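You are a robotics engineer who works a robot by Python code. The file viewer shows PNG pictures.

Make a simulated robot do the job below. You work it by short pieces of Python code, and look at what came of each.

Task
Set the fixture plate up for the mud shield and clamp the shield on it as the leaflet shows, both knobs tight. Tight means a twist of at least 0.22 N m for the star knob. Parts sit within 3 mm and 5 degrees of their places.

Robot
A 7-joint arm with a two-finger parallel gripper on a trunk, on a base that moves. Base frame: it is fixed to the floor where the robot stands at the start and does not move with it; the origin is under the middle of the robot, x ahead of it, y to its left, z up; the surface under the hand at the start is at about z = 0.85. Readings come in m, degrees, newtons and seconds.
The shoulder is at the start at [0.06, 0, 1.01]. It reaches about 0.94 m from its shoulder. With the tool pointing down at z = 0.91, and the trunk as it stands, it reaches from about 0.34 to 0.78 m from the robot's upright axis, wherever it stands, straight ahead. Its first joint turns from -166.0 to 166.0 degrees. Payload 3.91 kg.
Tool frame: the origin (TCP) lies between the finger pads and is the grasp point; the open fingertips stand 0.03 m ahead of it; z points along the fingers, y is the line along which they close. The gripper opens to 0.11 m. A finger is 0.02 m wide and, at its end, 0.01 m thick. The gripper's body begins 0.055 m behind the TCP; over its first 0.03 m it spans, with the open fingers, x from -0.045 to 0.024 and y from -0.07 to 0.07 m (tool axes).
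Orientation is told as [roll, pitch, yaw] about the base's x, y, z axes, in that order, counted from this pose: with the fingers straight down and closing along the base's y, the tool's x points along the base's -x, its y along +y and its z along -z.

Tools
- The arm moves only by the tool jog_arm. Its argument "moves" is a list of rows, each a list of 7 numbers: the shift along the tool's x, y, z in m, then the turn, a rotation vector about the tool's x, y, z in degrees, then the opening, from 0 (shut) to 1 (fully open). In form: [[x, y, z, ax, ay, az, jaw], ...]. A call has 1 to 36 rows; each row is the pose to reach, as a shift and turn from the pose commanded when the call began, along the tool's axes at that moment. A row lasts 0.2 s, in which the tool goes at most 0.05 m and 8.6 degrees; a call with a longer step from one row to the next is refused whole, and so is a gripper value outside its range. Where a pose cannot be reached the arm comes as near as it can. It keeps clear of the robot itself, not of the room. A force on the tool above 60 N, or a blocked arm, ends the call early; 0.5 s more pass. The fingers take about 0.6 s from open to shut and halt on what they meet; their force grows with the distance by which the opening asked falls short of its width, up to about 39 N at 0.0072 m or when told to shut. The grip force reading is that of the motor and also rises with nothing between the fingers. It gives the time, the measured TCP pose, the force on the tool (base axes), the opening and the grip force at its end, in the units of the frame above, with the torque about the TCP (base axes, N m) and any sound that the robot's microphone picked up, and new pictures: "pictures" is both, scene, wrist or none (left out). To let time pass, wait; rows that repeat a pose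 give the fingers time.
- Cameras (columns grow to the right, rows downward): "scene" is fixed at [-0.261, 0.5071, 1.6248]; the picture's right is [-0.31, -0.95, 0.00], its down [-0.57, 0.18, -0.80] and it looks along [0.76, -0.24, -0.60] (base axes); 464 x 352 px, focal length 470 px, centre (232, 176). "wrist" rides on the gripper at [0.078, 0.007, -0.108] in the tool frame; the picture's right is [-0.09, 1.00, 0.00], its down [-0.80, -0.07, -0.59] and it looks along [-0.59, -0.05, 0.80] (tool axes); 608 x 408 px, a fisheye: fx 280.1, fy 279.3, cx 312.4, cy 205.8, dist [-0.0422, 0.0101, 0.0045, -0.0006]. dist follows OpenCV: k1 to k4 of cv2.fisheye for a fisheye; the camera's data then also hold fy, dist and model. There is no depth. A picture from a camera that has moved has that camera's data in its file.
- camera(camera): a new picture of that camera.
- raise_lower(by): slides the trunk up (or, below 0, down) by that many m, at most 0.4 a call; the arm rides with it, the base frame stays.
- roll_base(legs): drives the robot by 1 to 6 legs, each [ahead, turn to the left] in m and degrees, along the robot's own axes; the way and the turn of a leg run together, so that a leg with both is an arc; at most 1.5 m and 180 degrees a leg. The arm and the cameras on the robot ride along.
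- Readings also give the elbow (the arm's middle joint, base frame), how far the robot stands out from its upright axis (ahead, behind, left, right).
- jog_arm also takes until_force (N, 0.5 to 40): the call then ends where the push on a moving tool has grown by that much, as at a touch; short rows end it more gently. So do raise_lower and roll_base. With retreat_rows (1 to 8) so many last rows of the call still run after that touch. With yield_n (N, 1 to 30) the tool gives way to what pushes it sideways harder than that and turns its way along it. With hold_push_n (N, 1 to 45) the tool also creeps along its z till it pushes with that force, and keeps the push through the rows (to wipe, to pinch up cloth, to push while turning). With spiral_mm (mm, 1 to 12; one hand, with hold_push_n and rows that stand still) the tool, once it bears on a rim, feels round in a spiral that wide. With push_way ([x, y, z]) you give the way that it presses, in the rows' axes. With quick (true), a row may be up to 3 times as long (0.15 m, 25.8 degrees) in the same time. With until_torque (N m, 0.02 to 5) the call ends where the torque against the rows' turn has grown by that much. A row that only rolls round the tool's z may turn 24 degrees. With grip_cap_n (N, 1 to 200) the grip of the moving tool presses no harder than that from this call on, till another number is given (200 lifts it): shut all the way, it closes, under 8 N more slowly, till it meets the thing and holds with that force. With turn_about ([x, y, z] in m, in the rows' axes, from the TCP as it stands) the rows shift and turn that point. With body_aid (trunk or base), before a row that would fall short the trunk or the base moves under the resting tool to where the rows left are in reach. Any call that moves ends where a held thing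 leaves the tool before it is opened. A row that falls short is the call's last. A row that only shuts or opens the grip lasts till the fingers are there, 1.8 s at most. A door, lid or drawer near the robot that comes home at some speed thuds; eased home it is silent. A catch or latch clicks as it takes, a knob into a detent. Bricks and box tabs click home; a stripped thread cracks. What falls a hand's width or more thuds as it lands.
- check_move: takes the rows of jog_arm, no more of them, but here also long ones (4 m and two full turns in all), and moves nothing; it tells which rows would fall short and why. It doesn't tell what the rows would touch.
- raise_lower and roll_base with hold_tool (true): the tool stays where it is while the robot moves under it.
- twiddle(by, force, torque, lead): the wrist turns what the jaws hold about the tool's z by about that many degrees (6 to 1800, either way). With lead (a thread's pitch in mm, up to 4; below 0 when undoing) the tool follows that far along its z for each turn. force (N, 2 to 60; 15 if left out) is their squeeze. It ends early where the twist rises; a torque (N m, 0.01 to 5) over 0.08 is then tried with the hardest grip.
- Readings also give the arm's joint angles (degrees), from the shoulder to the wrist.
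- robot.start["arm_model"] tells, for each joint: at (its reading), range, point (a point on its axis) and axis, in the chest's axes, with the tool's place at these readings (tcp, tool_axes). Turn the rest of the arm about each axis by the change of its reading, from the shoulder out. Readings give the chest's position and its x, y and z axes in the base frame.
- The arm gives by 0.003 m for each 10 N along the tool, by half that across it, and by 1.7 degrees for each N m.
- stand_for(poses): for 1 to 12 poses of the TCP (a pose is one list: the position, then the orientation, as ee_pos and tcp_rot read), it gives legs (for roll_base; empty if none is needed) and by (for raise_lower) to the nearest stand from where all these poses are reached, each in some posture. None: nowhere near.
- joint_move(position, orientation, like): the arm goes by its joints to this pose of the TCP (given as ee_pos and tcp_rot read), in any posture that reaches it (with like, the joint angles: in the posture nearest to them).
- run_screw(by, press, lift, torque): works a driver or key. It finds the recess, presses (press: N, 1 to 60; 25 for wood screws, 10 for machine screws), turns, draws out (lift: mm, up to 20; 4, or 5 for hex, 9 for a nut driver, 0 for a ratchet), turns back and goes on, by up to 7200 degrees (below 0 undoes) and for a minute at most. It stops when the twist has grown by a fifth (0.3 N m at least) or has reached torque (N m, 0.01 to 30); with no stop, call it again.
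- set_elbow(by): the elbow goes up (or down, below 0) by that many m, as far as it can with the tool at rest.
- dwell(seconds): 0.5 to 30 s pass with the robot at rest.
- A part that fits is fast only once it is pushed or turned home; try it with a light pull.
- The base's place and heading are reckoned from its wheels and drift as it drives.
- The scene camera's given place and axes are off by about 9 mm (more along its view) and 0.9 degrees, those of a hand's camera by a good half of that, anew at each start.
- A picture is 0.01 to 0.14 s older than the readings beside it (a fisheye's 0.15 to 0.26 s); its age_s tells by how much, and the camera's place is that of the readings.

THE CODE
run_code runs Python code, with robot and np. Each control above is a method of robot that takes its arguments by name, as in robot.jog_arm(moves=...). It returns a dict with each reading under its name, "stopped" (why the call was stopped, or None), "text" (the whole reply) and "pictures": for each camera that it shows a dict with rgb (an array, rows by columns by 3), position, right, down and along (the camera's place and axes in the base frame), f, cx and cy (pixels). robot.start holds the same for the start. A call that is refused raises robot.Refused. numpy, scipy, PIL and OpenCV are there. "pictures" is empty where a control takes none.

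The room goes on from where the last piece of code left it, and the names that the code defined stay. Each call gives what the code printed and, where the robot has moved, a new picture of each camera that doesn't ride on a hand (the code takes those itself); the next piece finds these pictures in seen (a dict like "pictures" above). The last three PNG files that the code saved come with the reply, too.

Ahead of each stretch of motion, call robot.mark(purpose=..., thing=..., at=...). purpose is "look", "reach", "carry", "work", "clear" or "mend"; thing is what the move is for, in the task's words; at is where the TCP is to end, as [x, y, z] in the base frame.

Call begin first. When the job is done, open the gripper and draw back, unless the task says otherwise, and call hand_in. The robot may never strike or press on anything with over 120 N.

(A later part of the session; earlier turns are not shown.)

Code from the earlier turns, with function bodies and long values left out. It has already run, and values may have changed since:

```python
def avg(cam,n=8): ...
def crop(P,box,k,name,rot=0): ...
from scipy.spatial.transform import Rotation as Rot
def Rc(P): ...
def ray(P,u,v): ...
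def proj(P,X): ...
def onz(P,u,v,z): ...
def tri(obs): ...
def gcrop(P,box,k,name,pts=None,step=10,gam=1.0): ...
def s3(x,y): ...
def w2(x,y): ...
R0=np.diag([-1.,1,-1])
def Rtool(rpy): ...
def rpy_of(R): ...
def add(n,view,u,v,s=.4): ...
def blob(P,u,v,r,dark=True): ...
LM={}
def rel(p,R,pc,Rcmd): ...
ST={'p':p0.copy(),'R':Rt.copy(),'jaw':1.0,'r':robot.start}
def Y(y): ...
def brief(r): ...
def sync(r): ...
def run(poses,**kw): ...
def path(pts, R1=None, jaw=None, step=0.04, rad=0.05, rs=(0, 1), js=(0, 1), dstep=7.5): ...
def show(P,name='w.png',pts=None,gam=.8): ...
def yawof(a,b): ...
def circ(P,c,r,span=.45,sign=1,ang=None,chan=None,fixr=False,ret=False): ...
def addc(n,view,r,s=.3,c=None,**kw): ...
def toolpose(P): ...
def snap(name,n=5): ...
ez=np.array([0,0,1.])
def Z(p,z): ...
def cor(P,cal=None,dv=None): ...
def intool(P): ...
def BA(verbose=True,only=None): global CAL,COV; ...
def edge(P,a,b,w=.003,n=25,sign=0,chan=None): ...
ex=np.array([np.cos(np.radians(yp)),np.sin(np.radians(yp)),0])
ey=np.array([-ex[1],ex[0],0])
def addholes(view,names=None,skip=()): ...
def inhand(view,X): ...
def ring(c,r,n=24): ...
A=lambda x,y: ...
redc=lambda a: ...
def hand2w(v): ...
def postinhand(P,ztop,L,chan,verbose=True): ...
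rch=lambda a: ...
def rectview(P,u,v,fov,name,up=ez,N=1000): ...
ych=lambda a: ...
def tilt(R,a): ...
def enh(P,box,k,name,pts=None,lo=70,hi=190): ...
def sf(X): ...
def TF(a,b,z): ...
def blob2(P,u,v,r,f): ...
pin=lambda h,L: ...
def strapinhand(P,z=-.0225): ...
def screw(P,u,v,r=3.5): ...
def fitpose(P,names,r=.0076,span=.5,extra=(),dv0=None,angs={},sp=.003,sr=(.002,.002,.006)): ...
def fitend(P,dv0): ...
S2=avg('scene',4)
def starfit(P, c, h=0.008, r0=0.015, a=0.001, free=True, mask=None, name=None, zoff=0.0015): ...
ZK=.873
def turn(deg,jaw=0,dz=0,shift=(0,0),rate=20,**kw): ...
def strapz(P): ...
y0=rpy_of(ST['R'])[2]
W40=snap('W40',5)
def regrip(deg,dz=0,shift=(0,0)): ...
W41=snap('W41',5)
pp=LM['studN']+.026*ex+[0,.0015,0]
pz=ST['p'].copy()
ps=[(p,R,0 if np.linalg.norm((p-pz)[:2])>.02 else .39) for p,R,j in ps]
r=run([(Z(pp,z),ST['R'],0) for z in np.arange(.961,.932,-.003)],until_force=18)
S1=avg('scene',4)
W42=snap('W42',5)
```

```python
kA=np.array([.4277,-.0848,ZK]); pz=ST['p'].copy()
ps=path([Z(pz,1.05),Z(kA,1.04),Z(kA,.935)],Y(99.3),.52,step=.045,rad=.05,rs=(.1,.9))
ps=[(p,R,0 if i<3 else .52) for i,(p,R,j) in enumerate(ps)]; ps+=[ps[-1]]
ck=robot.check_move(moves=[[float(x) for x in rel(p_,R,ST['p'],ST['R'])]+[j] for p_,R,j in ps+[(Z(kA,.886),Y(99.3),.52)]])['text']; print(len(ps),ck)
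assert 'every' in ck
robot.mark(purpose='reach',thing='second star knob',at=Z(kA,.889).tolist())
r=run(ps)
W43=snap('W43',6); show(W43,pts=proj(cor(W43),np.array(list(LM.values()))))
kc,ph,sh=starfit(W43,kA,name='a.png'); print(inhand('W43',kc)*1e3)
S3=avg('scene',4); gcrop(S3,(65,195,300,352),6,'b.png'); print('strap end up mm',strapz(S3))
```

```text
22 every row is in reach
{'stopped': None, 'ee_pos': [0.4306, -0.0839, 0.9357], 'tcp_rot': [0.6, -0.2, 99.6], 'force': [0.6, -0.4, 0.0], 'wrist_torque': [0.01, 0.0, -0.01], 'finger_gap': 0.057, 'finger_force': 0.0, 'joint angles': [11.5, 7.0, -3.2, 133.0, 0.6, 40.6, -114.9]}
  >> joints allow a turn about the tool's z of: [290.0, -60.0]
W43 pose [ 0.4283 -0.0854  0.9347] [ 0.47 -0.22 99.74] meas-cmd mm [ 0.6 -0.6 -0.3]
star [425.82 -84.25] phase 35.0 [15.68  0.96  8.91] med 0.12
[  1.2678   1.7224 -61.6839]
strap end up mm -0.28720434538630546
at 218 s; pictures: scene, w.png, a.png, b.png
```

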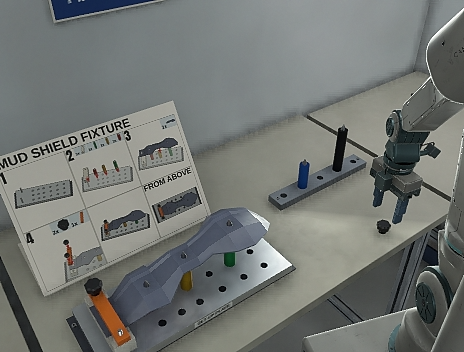

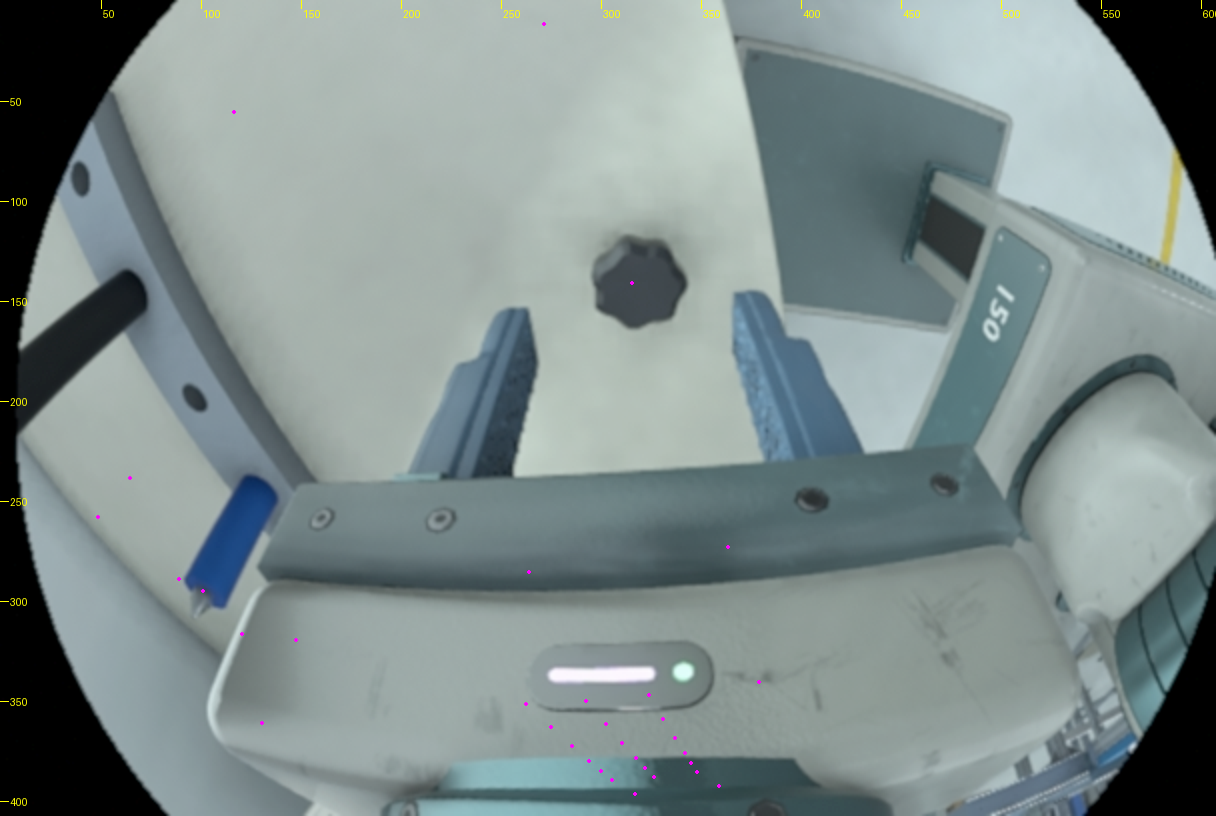

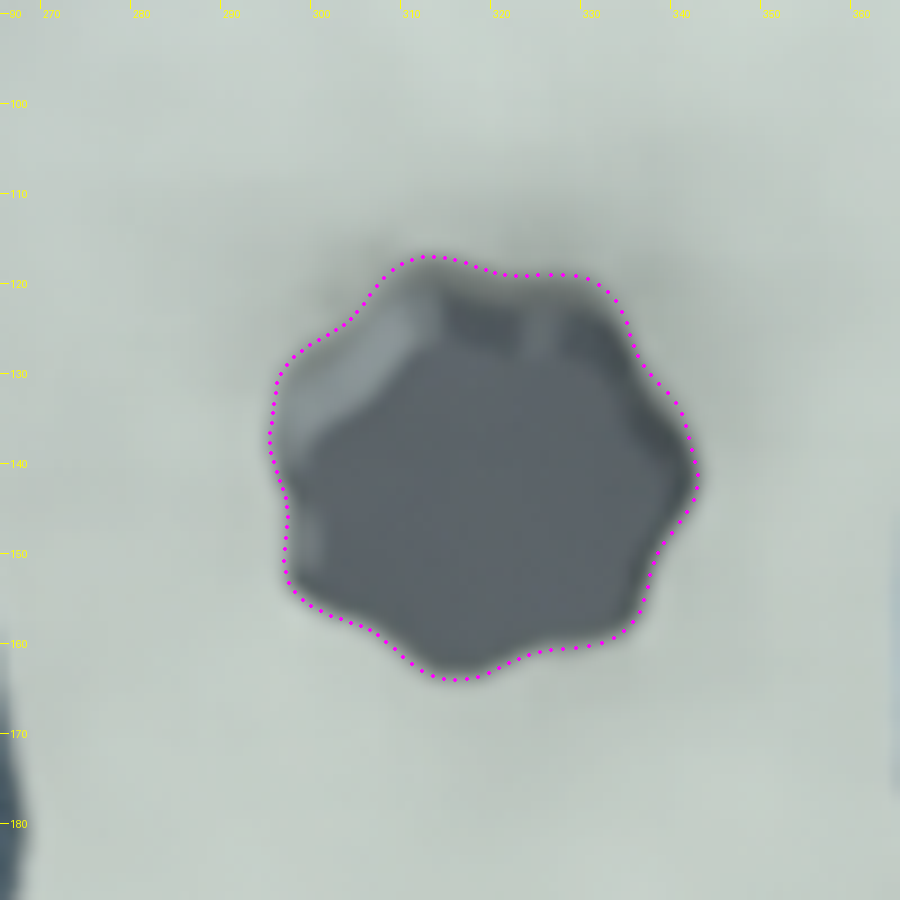

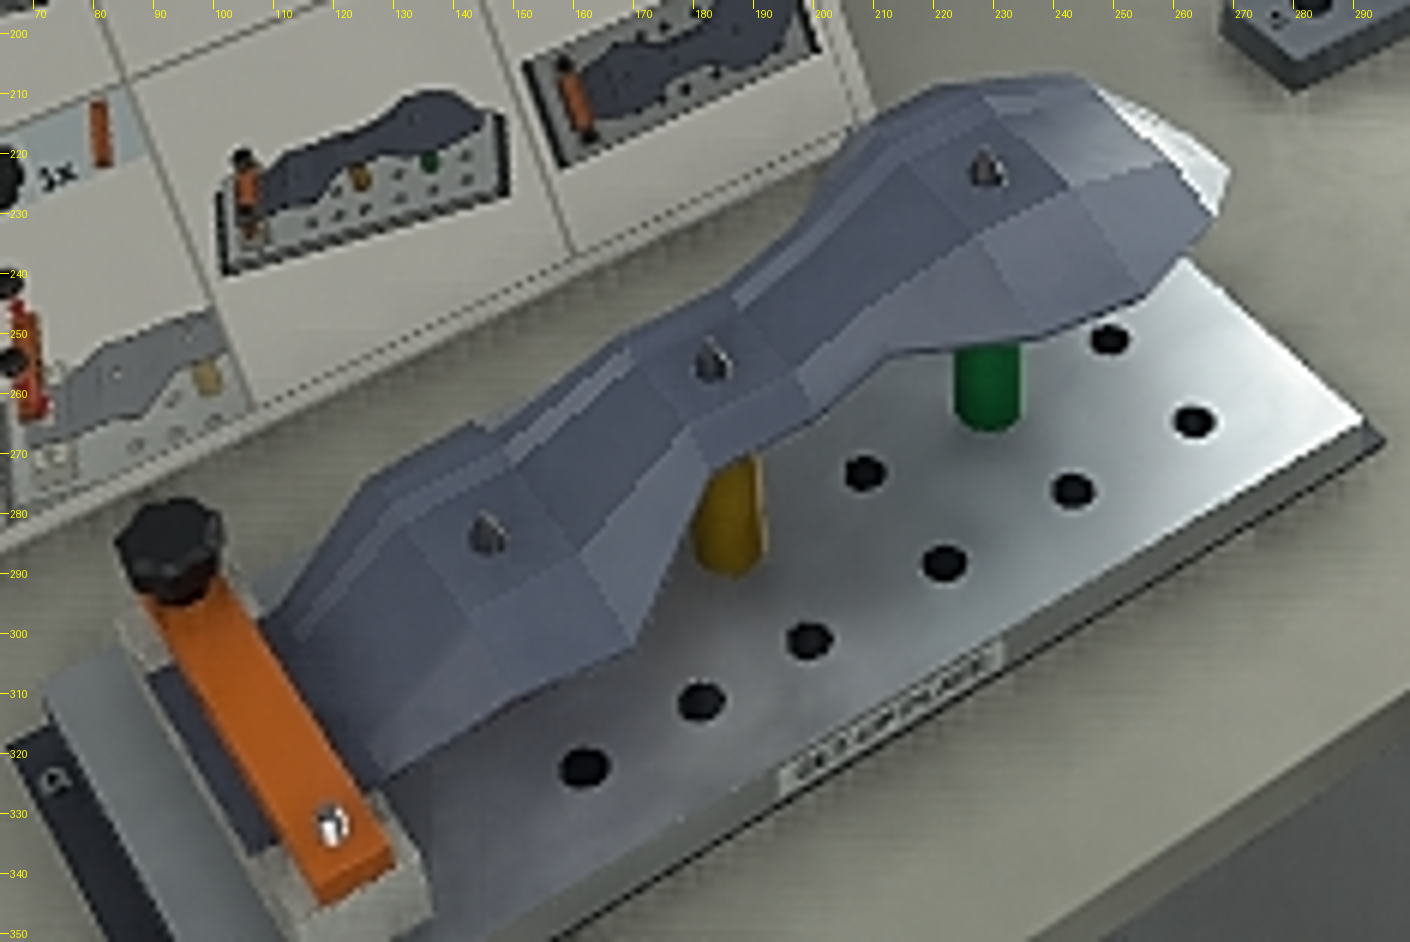

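```python
Q=cor(W43); tg=Z(ST['p']+kc-Q['p'],.8885); Rn=Y(99.3)@Rtool([.53,-.2,99.67]).T@ST['R']
r=run(path([Z(tg,.915),tg],Rn,step=.02,rad=.01,rs=(0,.5)),until_force=8)
if not r['stopped'] and abs(r['force'][2])<4:
    r=run([(ST['p'],ST['R'],0)])
W44=snap('W44',5)
zt_=(W44['p'][2]+r['ee_pos'][2])/2; zk=ZK-zt_; zb=.849-zt_
kh,ph,sh=starfit(intool(W44),[0,0,zk],r0=.0156,a=.00095,free=False,mask=lambda A:(np.abs(np.abs(A)-90)<55),name='a.png'); print(zk)
```

```text
{'stopped': None, 'ee_pos': [0.4269, -0.084, 0.887], 'tcp_rot': [-0.4, 0.3, 98.9], 'force': [-0.4, 0.2, -0.2], 'wrist_torque': [0.01, 0.03, -0.01], 'finger_gap': 0.057, 'finger_force': 0.0, 'joint angles': [11.7, 12.3, -2.8, 136.7, 1.1, 30.6, -114.5]}
  >> joints allow a turn about the tool's z of: [350.0, -120.0]
{'stopped': None, 'ee_pos': [0.4265, -0.0837, 0.8867], 'tcp_rot': [-0.4, 0.3, 99.0], 'force': [-0.6, 0.0, -0.2], 'wrist_torque': [-0.03, -0.03, 0.0], 'finger_gap': 0.0323, 'finger_force': 39.0, 'joint angles': [11.6, 12.3, -2.8, 136.8, 1.1, 30.5, -114.5]}
  >> mean force: [0.09, -0.02, 0.18]
  >> joints allow a turn about the tool's z of: [350.0, -120.0]
W44 pose [ 0.4259 -0.0834  0.8883] [-0.52  0.23 99.15] meas-cmd mm [ 0.6  0.3 -0.2]
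star [-2.27 -0.3 ] phase 39.5 [15.6   0.95  8.  ] med 0.27
-0.014516299086007822
at 221 s; pictures: scene, a.png
```

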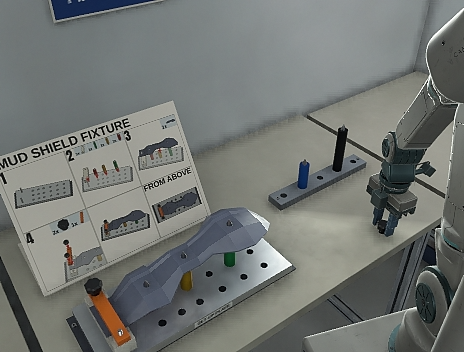

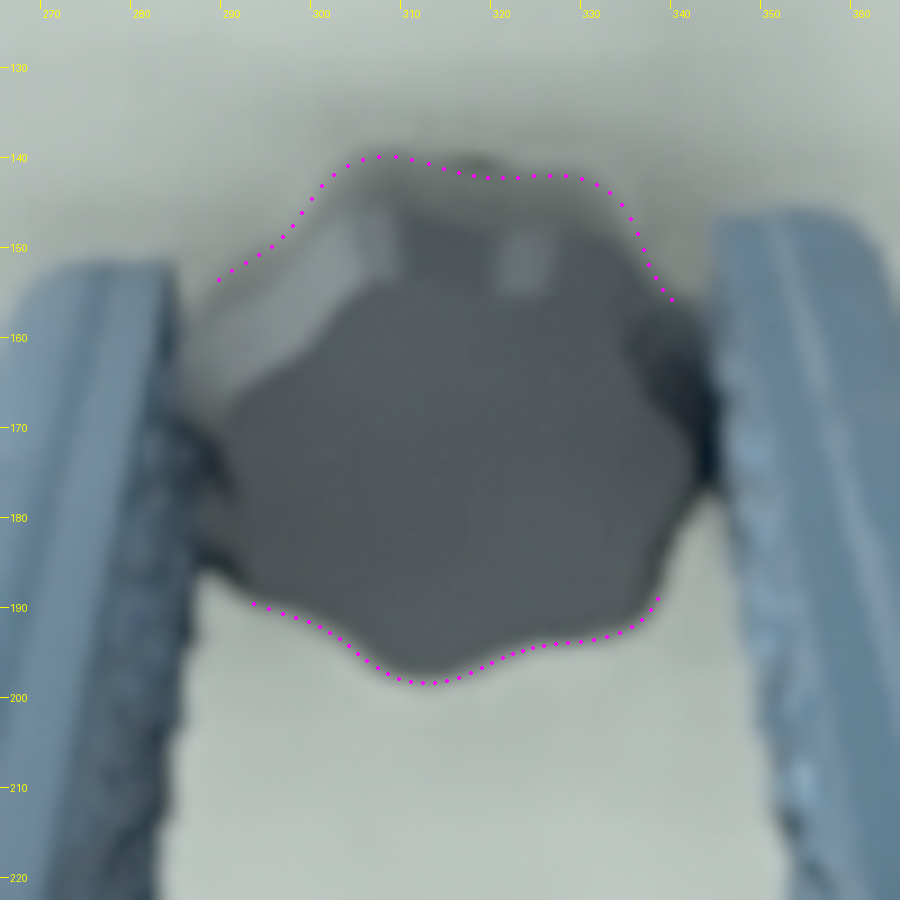

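```python
kh=np.array([kh[0],kh[1],zb]); Rg=Rtool([-.45,.26,99.08]); dR=Rot.from_euler('z',100,degrees=True).as_matrix(); Rw=dR@Rg
fin=Z(LM['studN']-Rw@R0@kh+[0,.0015,0],.964)
robot.mark(purpose='carry',thing='second star knob',at=fin.tolist())
ps=path([Z(ST['p'],1.06),Z(fin,1.06),Z(fin,.997)],dR@ST['R'],0,step=.045,rad=.06,rs=(.12,.93)); ps+=[ps[-1]]*2
ck=robot.check_move(moves=[[float(x) for x in rel(p_,R,ST['p'],ST['R'])]+[j] for p_,R,j in ps])['text']; print(len(ps),ck)
assert 'every' in ck
r=run(ps)
W45=snap('W45',6); show(W45,pts=proj(cor(W45),np.array(list(LM.values()))))
starfit(intool(W45),[kh[0],kh[1],zk],r0=.0156,a=.00095,free=False,mask=lambda A:(np.abs(np.abs(A)-90)<55))
gcrop(W45,(270,100,360,210),9,'a.png',gam=.7,step=5)
```

```text
23 every row is in reach
{'stopped': None, 'ee_pos': [0.2716, 0.5451, 0.9952], 'tcp_rot': [-0.7, 0.0, -160.8], 'force': [-0.5, -0.1, -0.1], 'wrist_torque': [-0.02, 0.05, 0.0], 'finger_gap': 0.0323, 'finger_force': 38.7, 'joint angles': [-48.2, 37.3, 39.1, 82.5, -24.1, 68.0, -109.0]}
  >> mean force: [0.06, -0.06, -0.82]
  >> joints allow a turn about the tool's z of: [330.0, -80.0]
W45 pose [0.2713 0.5415 0.9951] [  -0.67    0.18 -160.71] meas-cmd mm [ 1.1 -4.  -1.9]
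star [-2.35 -0.21] phase 38.8 [15.6   0.95  8.  ] med 0.32
at 226 s; pictures: scene, w.png, a.png
```

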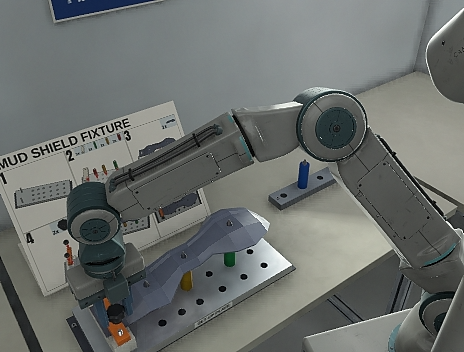

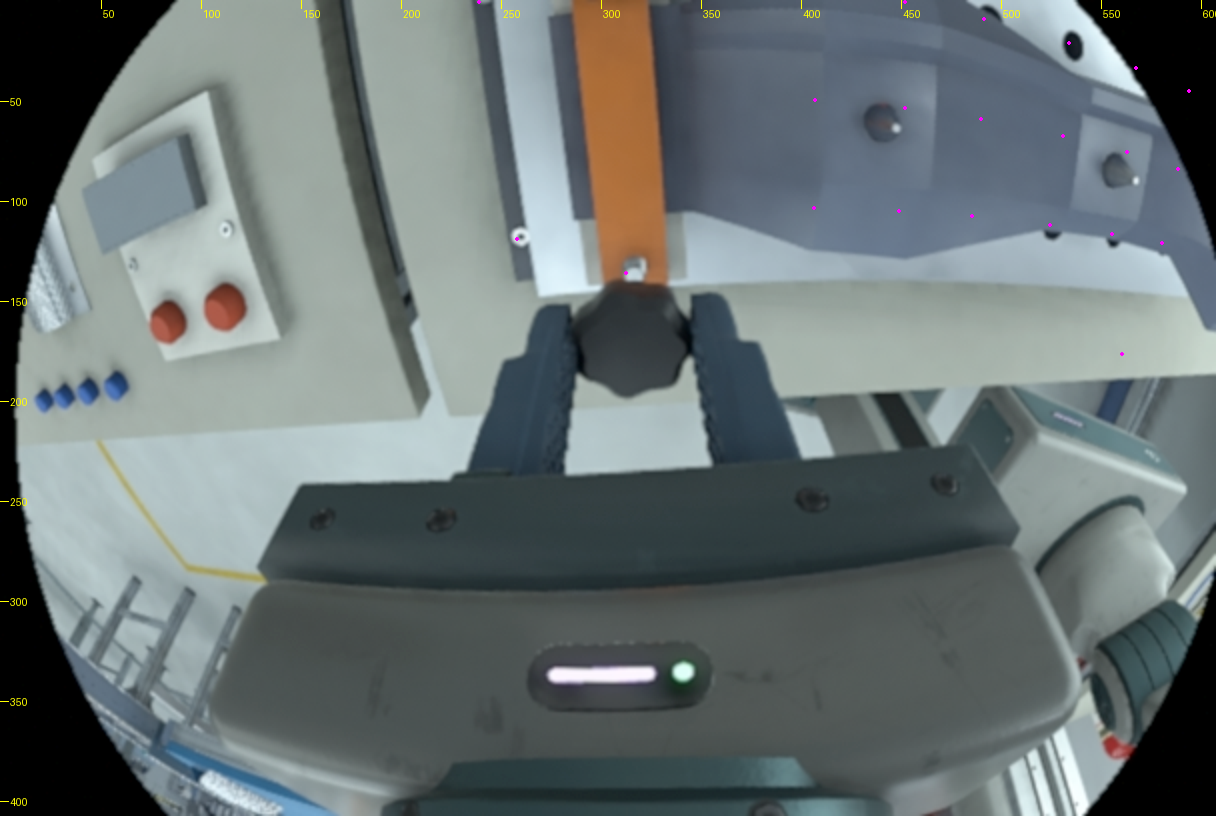

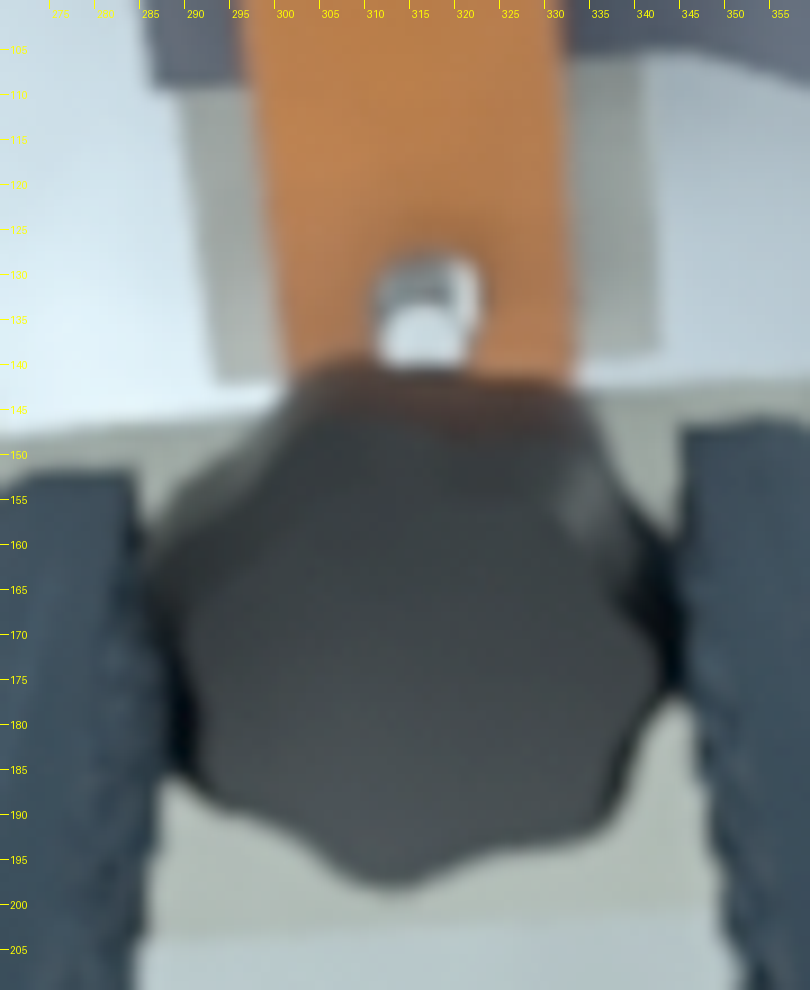

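```python
Q=fitpose(W45,['h4f'],extra=[(LM['studN'],np.array([316.5,137.7])),(LM['scrN'],np.array(screw(W45,259.5,117.5,3))),(LM['h1m']+ez*.077,np.array([447.3,63.3])),(LM['h3m']+ez*.102,np.array([567.3,89.7]))],dv0=np.r_[0,.002,0,0,0,0])
sN=onz(Q,316.5,137.7,LM['studN'][2]); print(sN-LM['studN'],inhand('W45',sN)*1e3)
kc_=np.array([kh[0],kh[1],zk-.005])
dd=sN-Rw@R0@kc_-Q['p']; print(dd*1e3,rpy_of(Rw))
Rn=Rw@Q['R'].T@ST['R']; tg=ST['p']+Z(dd,0)
assert np.hypot(*dd[:2])<.005
r=run([(Z(tg,z),Rn,0) for z in(.99,.975,.970,.967,.965,.963,.961,.959,.957,.955)],until_force=4)
W46=snap('W46',5); show(W46,pts=proj(cor(W46),np.array(list(LM.values()))))
S1=avg('scene',4);gcrop(S1,(85,292,145,352),15,'b.png',proj(cor(S1),np.r_[ring(LM['studN']-ez*.0015,.011),ring(LM['studN']+ez*.021,.0156)]),gam=.7)
```

```text
fit 5 rms 0.77 [0.2714 0.5441 0.996 ] [  -0.68    0.16 -160.72] dv [0.  2.5 0.9] [-0.    0.02 -0.01]
[-0.001  -0.0008  0.    ] [  0.0471   0.256  -70.2299]
[ -2.1326  -0.6077 -50.725 ] [  -0.45    0.26 -160.92]
{'stopped': "stopped in row 7: the force on the tool changed by as much as was asked; the commanded pose now lies on the row's line, as far along as the tool got", 'ee_pos': [0.2693, 0.5459, 0.9645], 'tcp_rot': [-0.6, 0.0, -160.9], 'force': [0.5, 0.0, 0.9], 'wrist_torque': [-0.02, -0.04, -0.04], 'finger_gap': 0.0323, 'finger_force': 38.8, 'joint angles': [-48.6, 39.0, 38.3, 84.9, -25.4, 64.4, -107.7]}
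  >> joints allow a turn about the tool's z of: [330.0, -80.0]
  >> stopped in row 7: the force on the tool changed by as much as was asked; the commanded pose now lies on the row's line, as far along as the tool got
W46 pose [0.2683 0.5412 0.9644] [  -0.59    0.24 -160.74] meas-cmd mm [-1.  -4.7 -0.1]
at 228 s; pictures: scene, w.png, b.png
```

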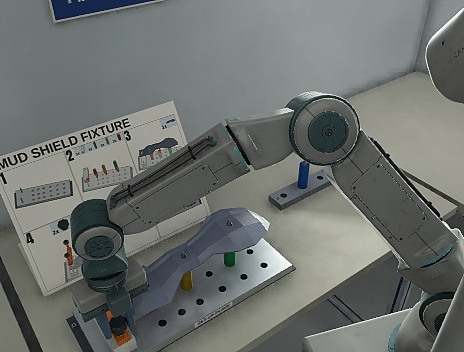

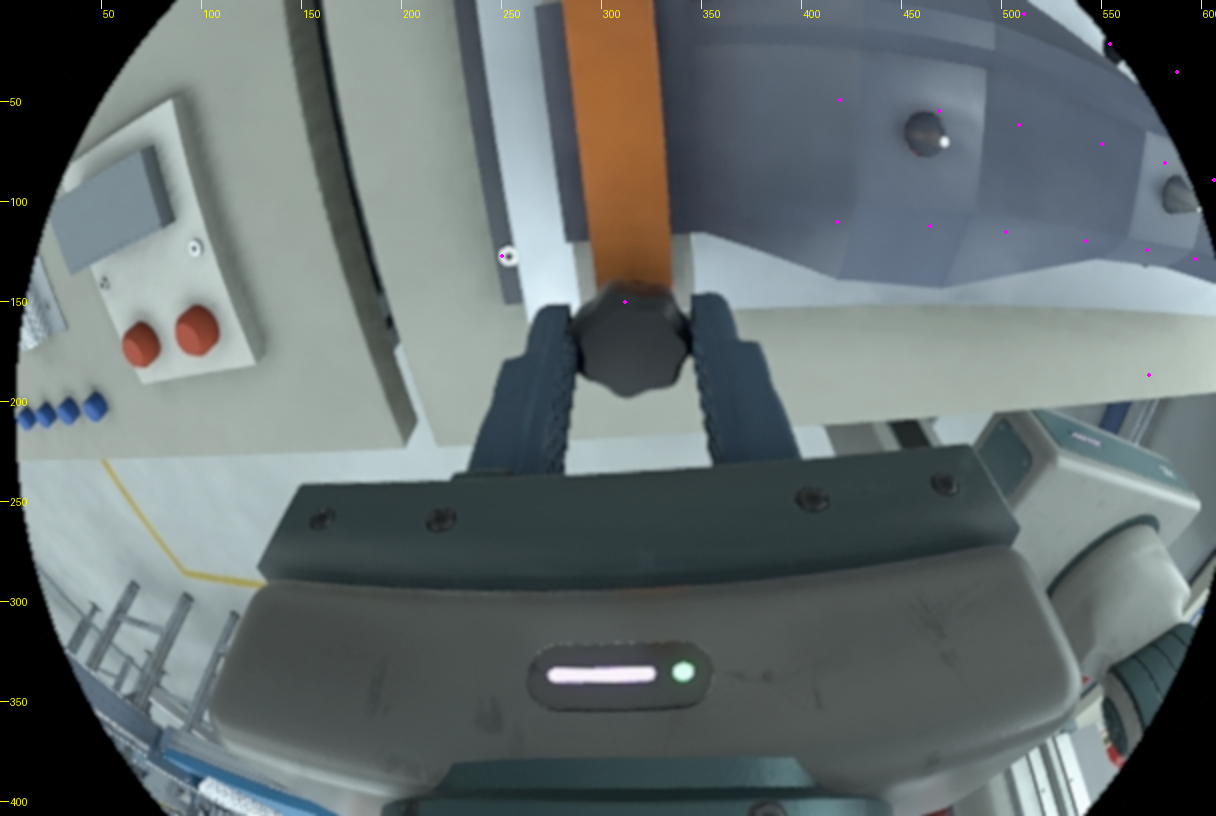

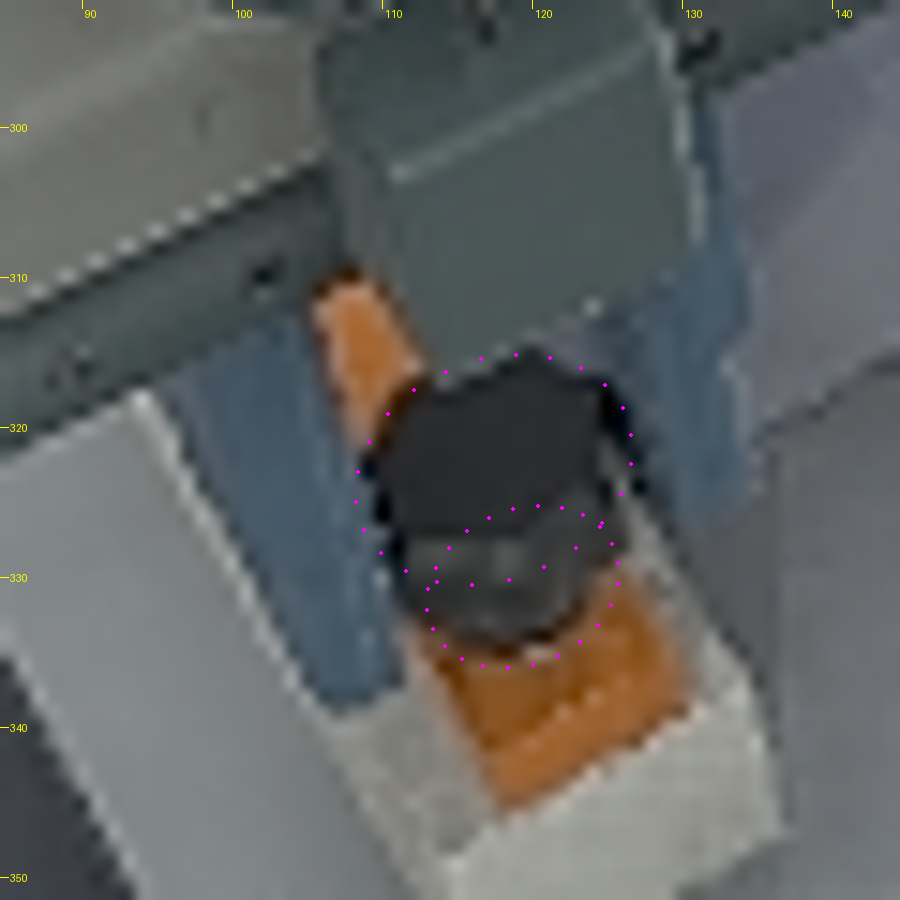

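```python
robot.mark(purpose='work',thing='second star knob',at=Z(ST['p'],.956).tolist())
ax=Rw.T@(-ez)
r=robot.jog_arm(moves=[[0,0,0]+[float(v) for v in ax*8.4*(i+1)]+[0] for i in range(36)],hold_push_n=4,turn_about=[.0023,-.0003,.02],until_torque=.25); sync(r); brief(r)
W47=snap('W47',5); show(W47,pts=proj(cor(W47),np.array(list(LM.values()))))
if not r['stopped']:
    r=robot.jog_arm(moves=[[0,0,-z,0,0,0,0] for z in(.002,.004,.005)],until_force=12); sync(r); brief(r)
W48=snap('W48',5); starfit(intool(W48),[kh[0],kh[1],zk],r0=.0156,a=.00095,free=False,mask=lambda A:(np.abs(np.abs(A)-90)<55),name='a.png')
```

```text
{'stopped': None, 'ee_pos': [0.2711, 0.5449, 0.9613], 'tcp_rot': [-0.4, 0.3, -103.7], 'force': [2.3, -0.2, 4.0], 'wrist_torque': [0.11, -0.06, -0.01], 'finger_gap': 0.0323, 'finger_force': 39.0, 'joint angles': [-91.0, 36.8, -27.4, 85.0, 18.6, 62.5, 163.4]}
  >> joints allow a turn about the tool's z of: [30.0, -360.0]
W47 pose [0.2724 0.542  0.9609] [  -0.46    0.42 -103.65] meas-cmd mm [ 1.3 -2.9 -0.4]
{'stopped': None, 'ee_pos': [0.2711, 0.545, 0.9613], 'tcp_rot': [-0.5, 0.0, -103.8], 'force': [3.9, 1.0, -6.6], 'wrist_torque': [0.13, -0.07, 0.06], 'finger_gap': 0.0323, 'finger_force': 38.7, 'joint angles': [-91.1, 36.7, -27.4, 85.0, 18.5, 62.7, 163.6]}
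  >> joints allow a turn about the tool's z of: [30.0, -360.0]
W48 pose [0.2728 0.5411 0.9618] [  -0.42    0.05 -103.74] meas-cmd mm [ 1.7 -3.9  0.5]
star [-2.26 -0.31] phase 39.3 [15.6   0.95  8.  ] med 0.40
at 237 s; pictures: scene, w.png, a.png
```

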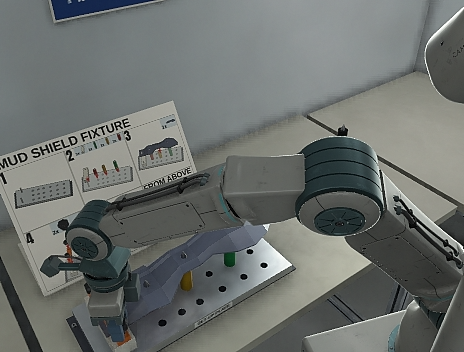

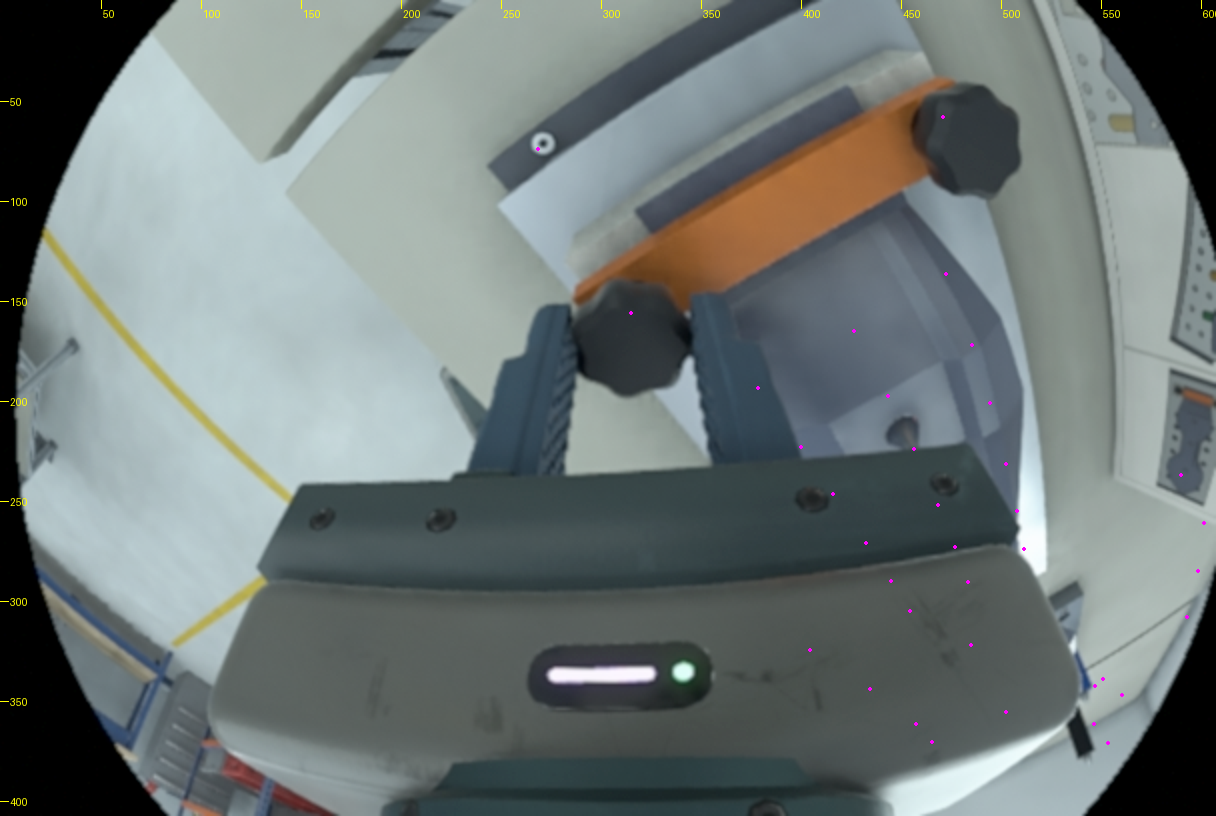

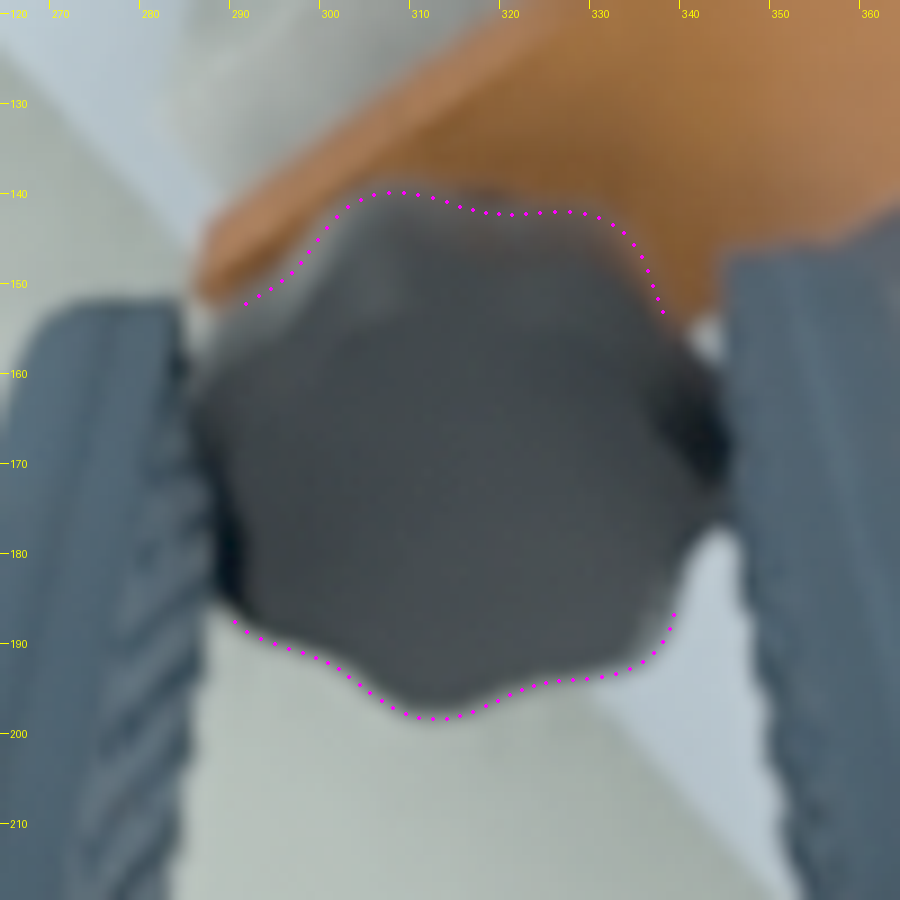

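```python
y0=rpy_of(ST['R'])[2]; rv=[float(v) for v in Rot.from_matrix(Rtool([-.45,.1,y0]).T@Y(y0)).as_rotvec(degrees=True)]
sh_=ST['R'].T@np.array([.0004,.0001,0])+[.0023,-.0002,0]
r=robot.jog_arm(moves=[[0,0,.003,0,0,0,0],[0,0,.003,0,0,0,.39],[float(sh_[0]),float(sh_[1]),.003]+rv+[.39]]); sync(r)
def back(deg,dz=0,shift=(0,0),opened=False):
    n=int(np.ceil(abs(deg)/22+1)); w=np.ones(n); w[0]=w[-1]=.5; t=np.cumsum(w)/w.sum(); a,b=map(float,shift)
    r=robot.jog_arm(moves=([] if opened else [[0,0,0,0,0,0,.39]])+[[a,b,float(dz),0,0,float(deg*x),.39] for x in t]+[[a,b,float(dz),0,0,float(deg),.39],[a,b,float(dz),0,0,float(deg),0]]); sync(r); ST['jaw']=0; brief(r); return r
r=back(-320,opened=True)
W49=snap('W49',4); k=starfit(intool(W49),[0,0,zk],r0=.0156,a=.00095,free=False,mask=lambda A:(np.abs(np.abs(A)-90)<55),name='a.png')
tot=302
if np.hypot(*k[0][:2])<.0016 and np.linalg.norm(r['force'])<10:
    r=turn(320,dz=.0011,until_torque=.15,turn_about=[float(-k[0][0]),0.,.02]); tot+=320
S1=avg('scene',4);gcrop(S1,(65,260,150,352),12,'b.png',gam=.7); print(tot)
```

```text
{'stopped': None, 'ee_pos': [0.2721, 0.5482, 0.9623], 'tcp_rot': [0.0, -0.6, -143.5], 'force': [0.3, -3.0, -0.2], 'wrist_torque': [-0.02, -0.01, 0.03], 'finger_gap': 0.0324, 'finger_force': 38.7, 'joint angles': [-44.9, 42.2, 45.0, 83.9, -30.7, 67.1, -121.9]}
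  >> mean force: [0.08, -0.67, 0.23]
  >> joints allow a turn about the tool's z of: [350.0, -70.0]
W49 pose [0.2717 0.5427 0.9616] [   0.06   -0.44 -143.33] meas-cmd mm [-0.4 -5.5 -0.7]
star [-0.81 -0.22] phase 27.7 [15.6   0.95  8.  ] med 0.24
{'stopped': None, 'ee_pos': [0.2724, 0.547, 0.9605], 'tcp_rot': [0.0, 0.1, -103.7], 'force': [-0.6, -0.4, 0.2], 'wrist_torque': [-0.09, 0.06, 0.06], 'finger_gap': 0.0324, 'finger_force': 38.8, 'joint angles': [-90.8, 37.1, -26.9, 84.4, 18.0, 62.8, 163.9]}
  >> joints allow a turn about the tool's z of: [30.0, -360.0]
622
at 246 s; pictures: scene, a.png, b.png
```

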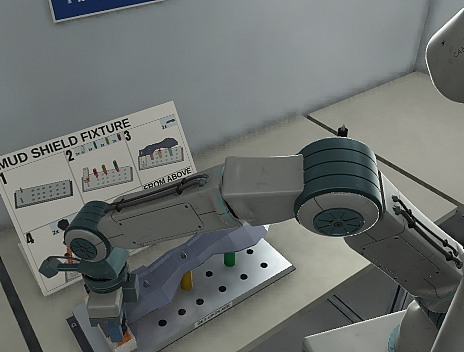

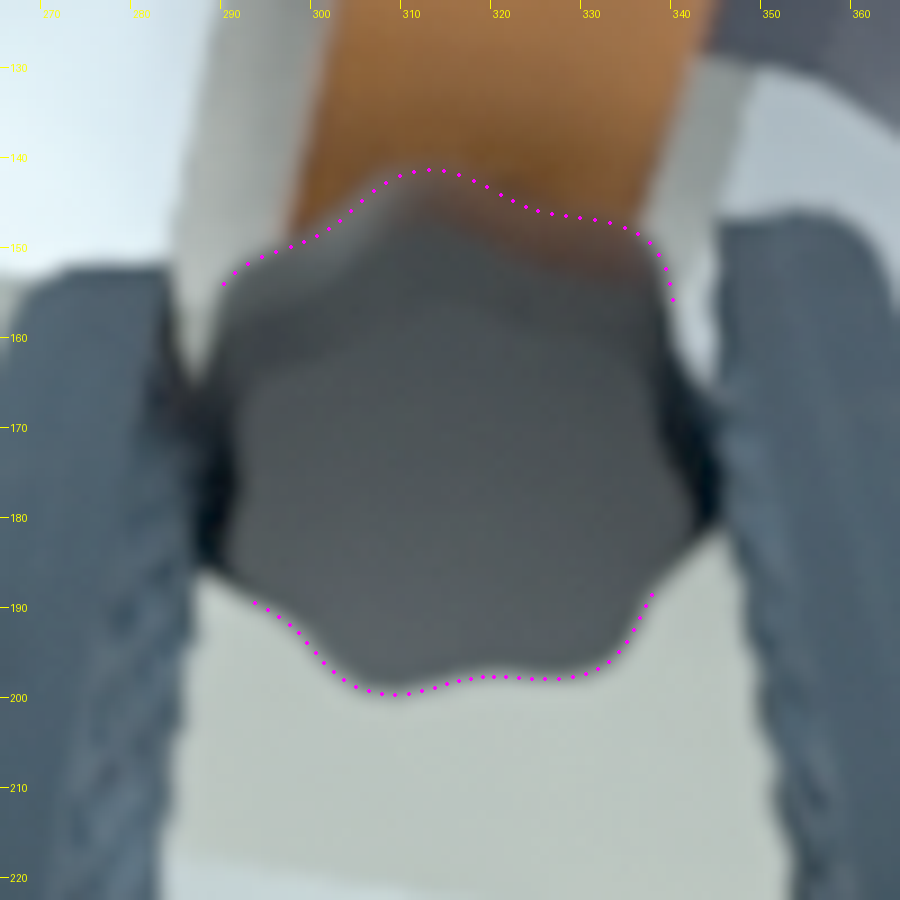

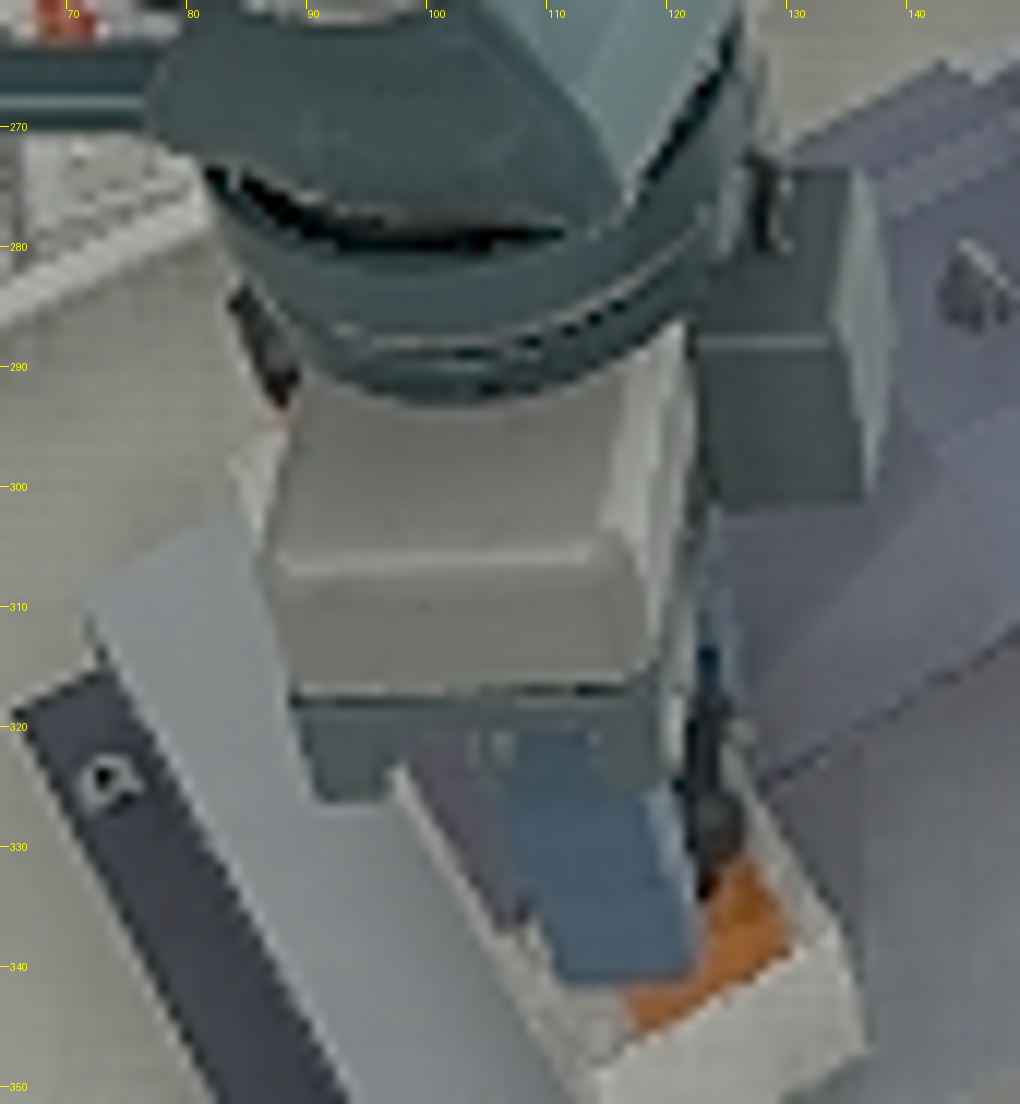

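```python
for bk,fw in((-340,300),(-300,300),(-300,300)):
    r=back(bk)
    if np.linalg.norm(r['force'])>12: break
    ya=r['tcp_rot'][2]
    r=turn(fw,dz=.00104,until_torque=.15,rate=20 if tot<1100 else 12); tot+=(ya-r['tcp_rot'][2])%360; print('total',tot)
    if r['stopped']: break
W50=snap('W50',4); show(W50)
S1=avg('scene',4);gcrop(S1,(65,260,150,352),12,'b.png',gam=.7)
```

```text
{'stopped': None, 'ee_pos': [0.2726, 0.5474, 0.9603], 'tcp_rot': [-0.1, 0.0, -123.5], 'force': [-0.4, -0.1, 0.5], 'wrist_torque': [-0.01, -0.01, -0.01], 'finger_gap': 0.0323, 'finger_force': 39.1, 'joint angles': [-42.5, 43.9, 49.7, 84.2, -34.7, 68.2, -139.3]}
  >> mean force: [-0.12, -0.04, 0.59]
  >> joints allow a turn about the tool's z of: [360.0, -50.0]
{'stopped': None, 'ee_pos': [0.2725, 0.5473, 0.9586], 'tcp_rot': [0.0, 0.0, -63.6], 'force': [-2.0, 2.4, -0.3], 'wrist_torque': [-0.01, -0.02, 0.08], 'finger_gap': 0.0323, 'finger_force': 38.6, 'joint angles': [-84.7, 35.7, -17.5, 84.4, 11.5, 61.7, 128.4]}
  >> joints allow a turn about the tool's z of: [70.0, -350.0]
total 922.1
{'stopped': None, 'ee_pos': [0.273, 0.5473, 0.9583], 'tcp_rot': [-0.1, -0.3, -123.3], 'force': [0.1, 2.0, 0.0], 'wrist_torque': [0.02, -0.09, 0.01], 'finger_gap': 0.0318, 'finger_force': 39.3, 'joint angles': [-42.8, 43.6, 48.9, 84.3, -33.9, 67.6, -140.0]}
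  >> mean force: [0.34, 0.47, 0.2]
  >> joints allow a turn about the tool's z of: [360.0, -50.0]
{'stopped': None, 'ee_pos': [0.2715, 0.5472, 0.9582], 'tcp_rot': [-0.2, 0.0, -63.6], 'force': [-0.7, -1.5, -1.1], 'wrist_torque': [0.0, -0.03, -0.03], 'finger_gap': 0.0318, 'finger_force': 38.7, 'joint angles': [-85.1, 35.9, -18.0, 84.4, 12.1, 61.7, 128.0]}
  >> joints allow a turn about the tool's z of: [70.0, -350.0]
total 1222.4
{'stopped': None, 'ee_pos': [0.2719, 0.547, 0.9587], 'tcp_rot': [-0.3, -0.1, -123.3], 'force': [-0.8, -0.4, 3.1], 'wrist_torque': [-0.04, 0.01, 0.05], 'finger_gap': 0.0326, 'finger_force': 39.2, 'joint angles': [-42.5, 44.0, 49.5, 84.3, -34.4, 67.8, -139.7]}
  >> mean force: [-0.05, -0.83, 0.55]
  >> joints allow a turn about the tool's z of: [360.0, -50.0]
{'stopped': 'stopped in row 26: the torque grew by the amount asked; the commanded pose is now the measured one', 'ee_pos': [0.2716, 0.5469, 0.9578], 'tcp_rot': [-0.1, 0.1, -51.8], 'force': [0.2, -1.0, 1.4], 'wrist_torque': [-0.05, 0.07, -0.12], 'finger_gap': 0.0326, 'finger_force': 39.1, 'joint angles': [-83.5, 35.7, -15.6, 84.6, 10.6, 61.2, 117.4]}
  >> joints allow a turn about the tool's z of: [80.0, -330.0]
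  >> stopped in row 26: the torque grew by the amount asked; the commanded pose is now the measured one
total 1510.9
W50 pose [0.274  0.5433 0.9578] [ -0.12   0.26 -51.92] meas-cmd mm [ 2.4 -3.6 -0. ]
at 274 s; pictures: scene, w.png, b.png
```

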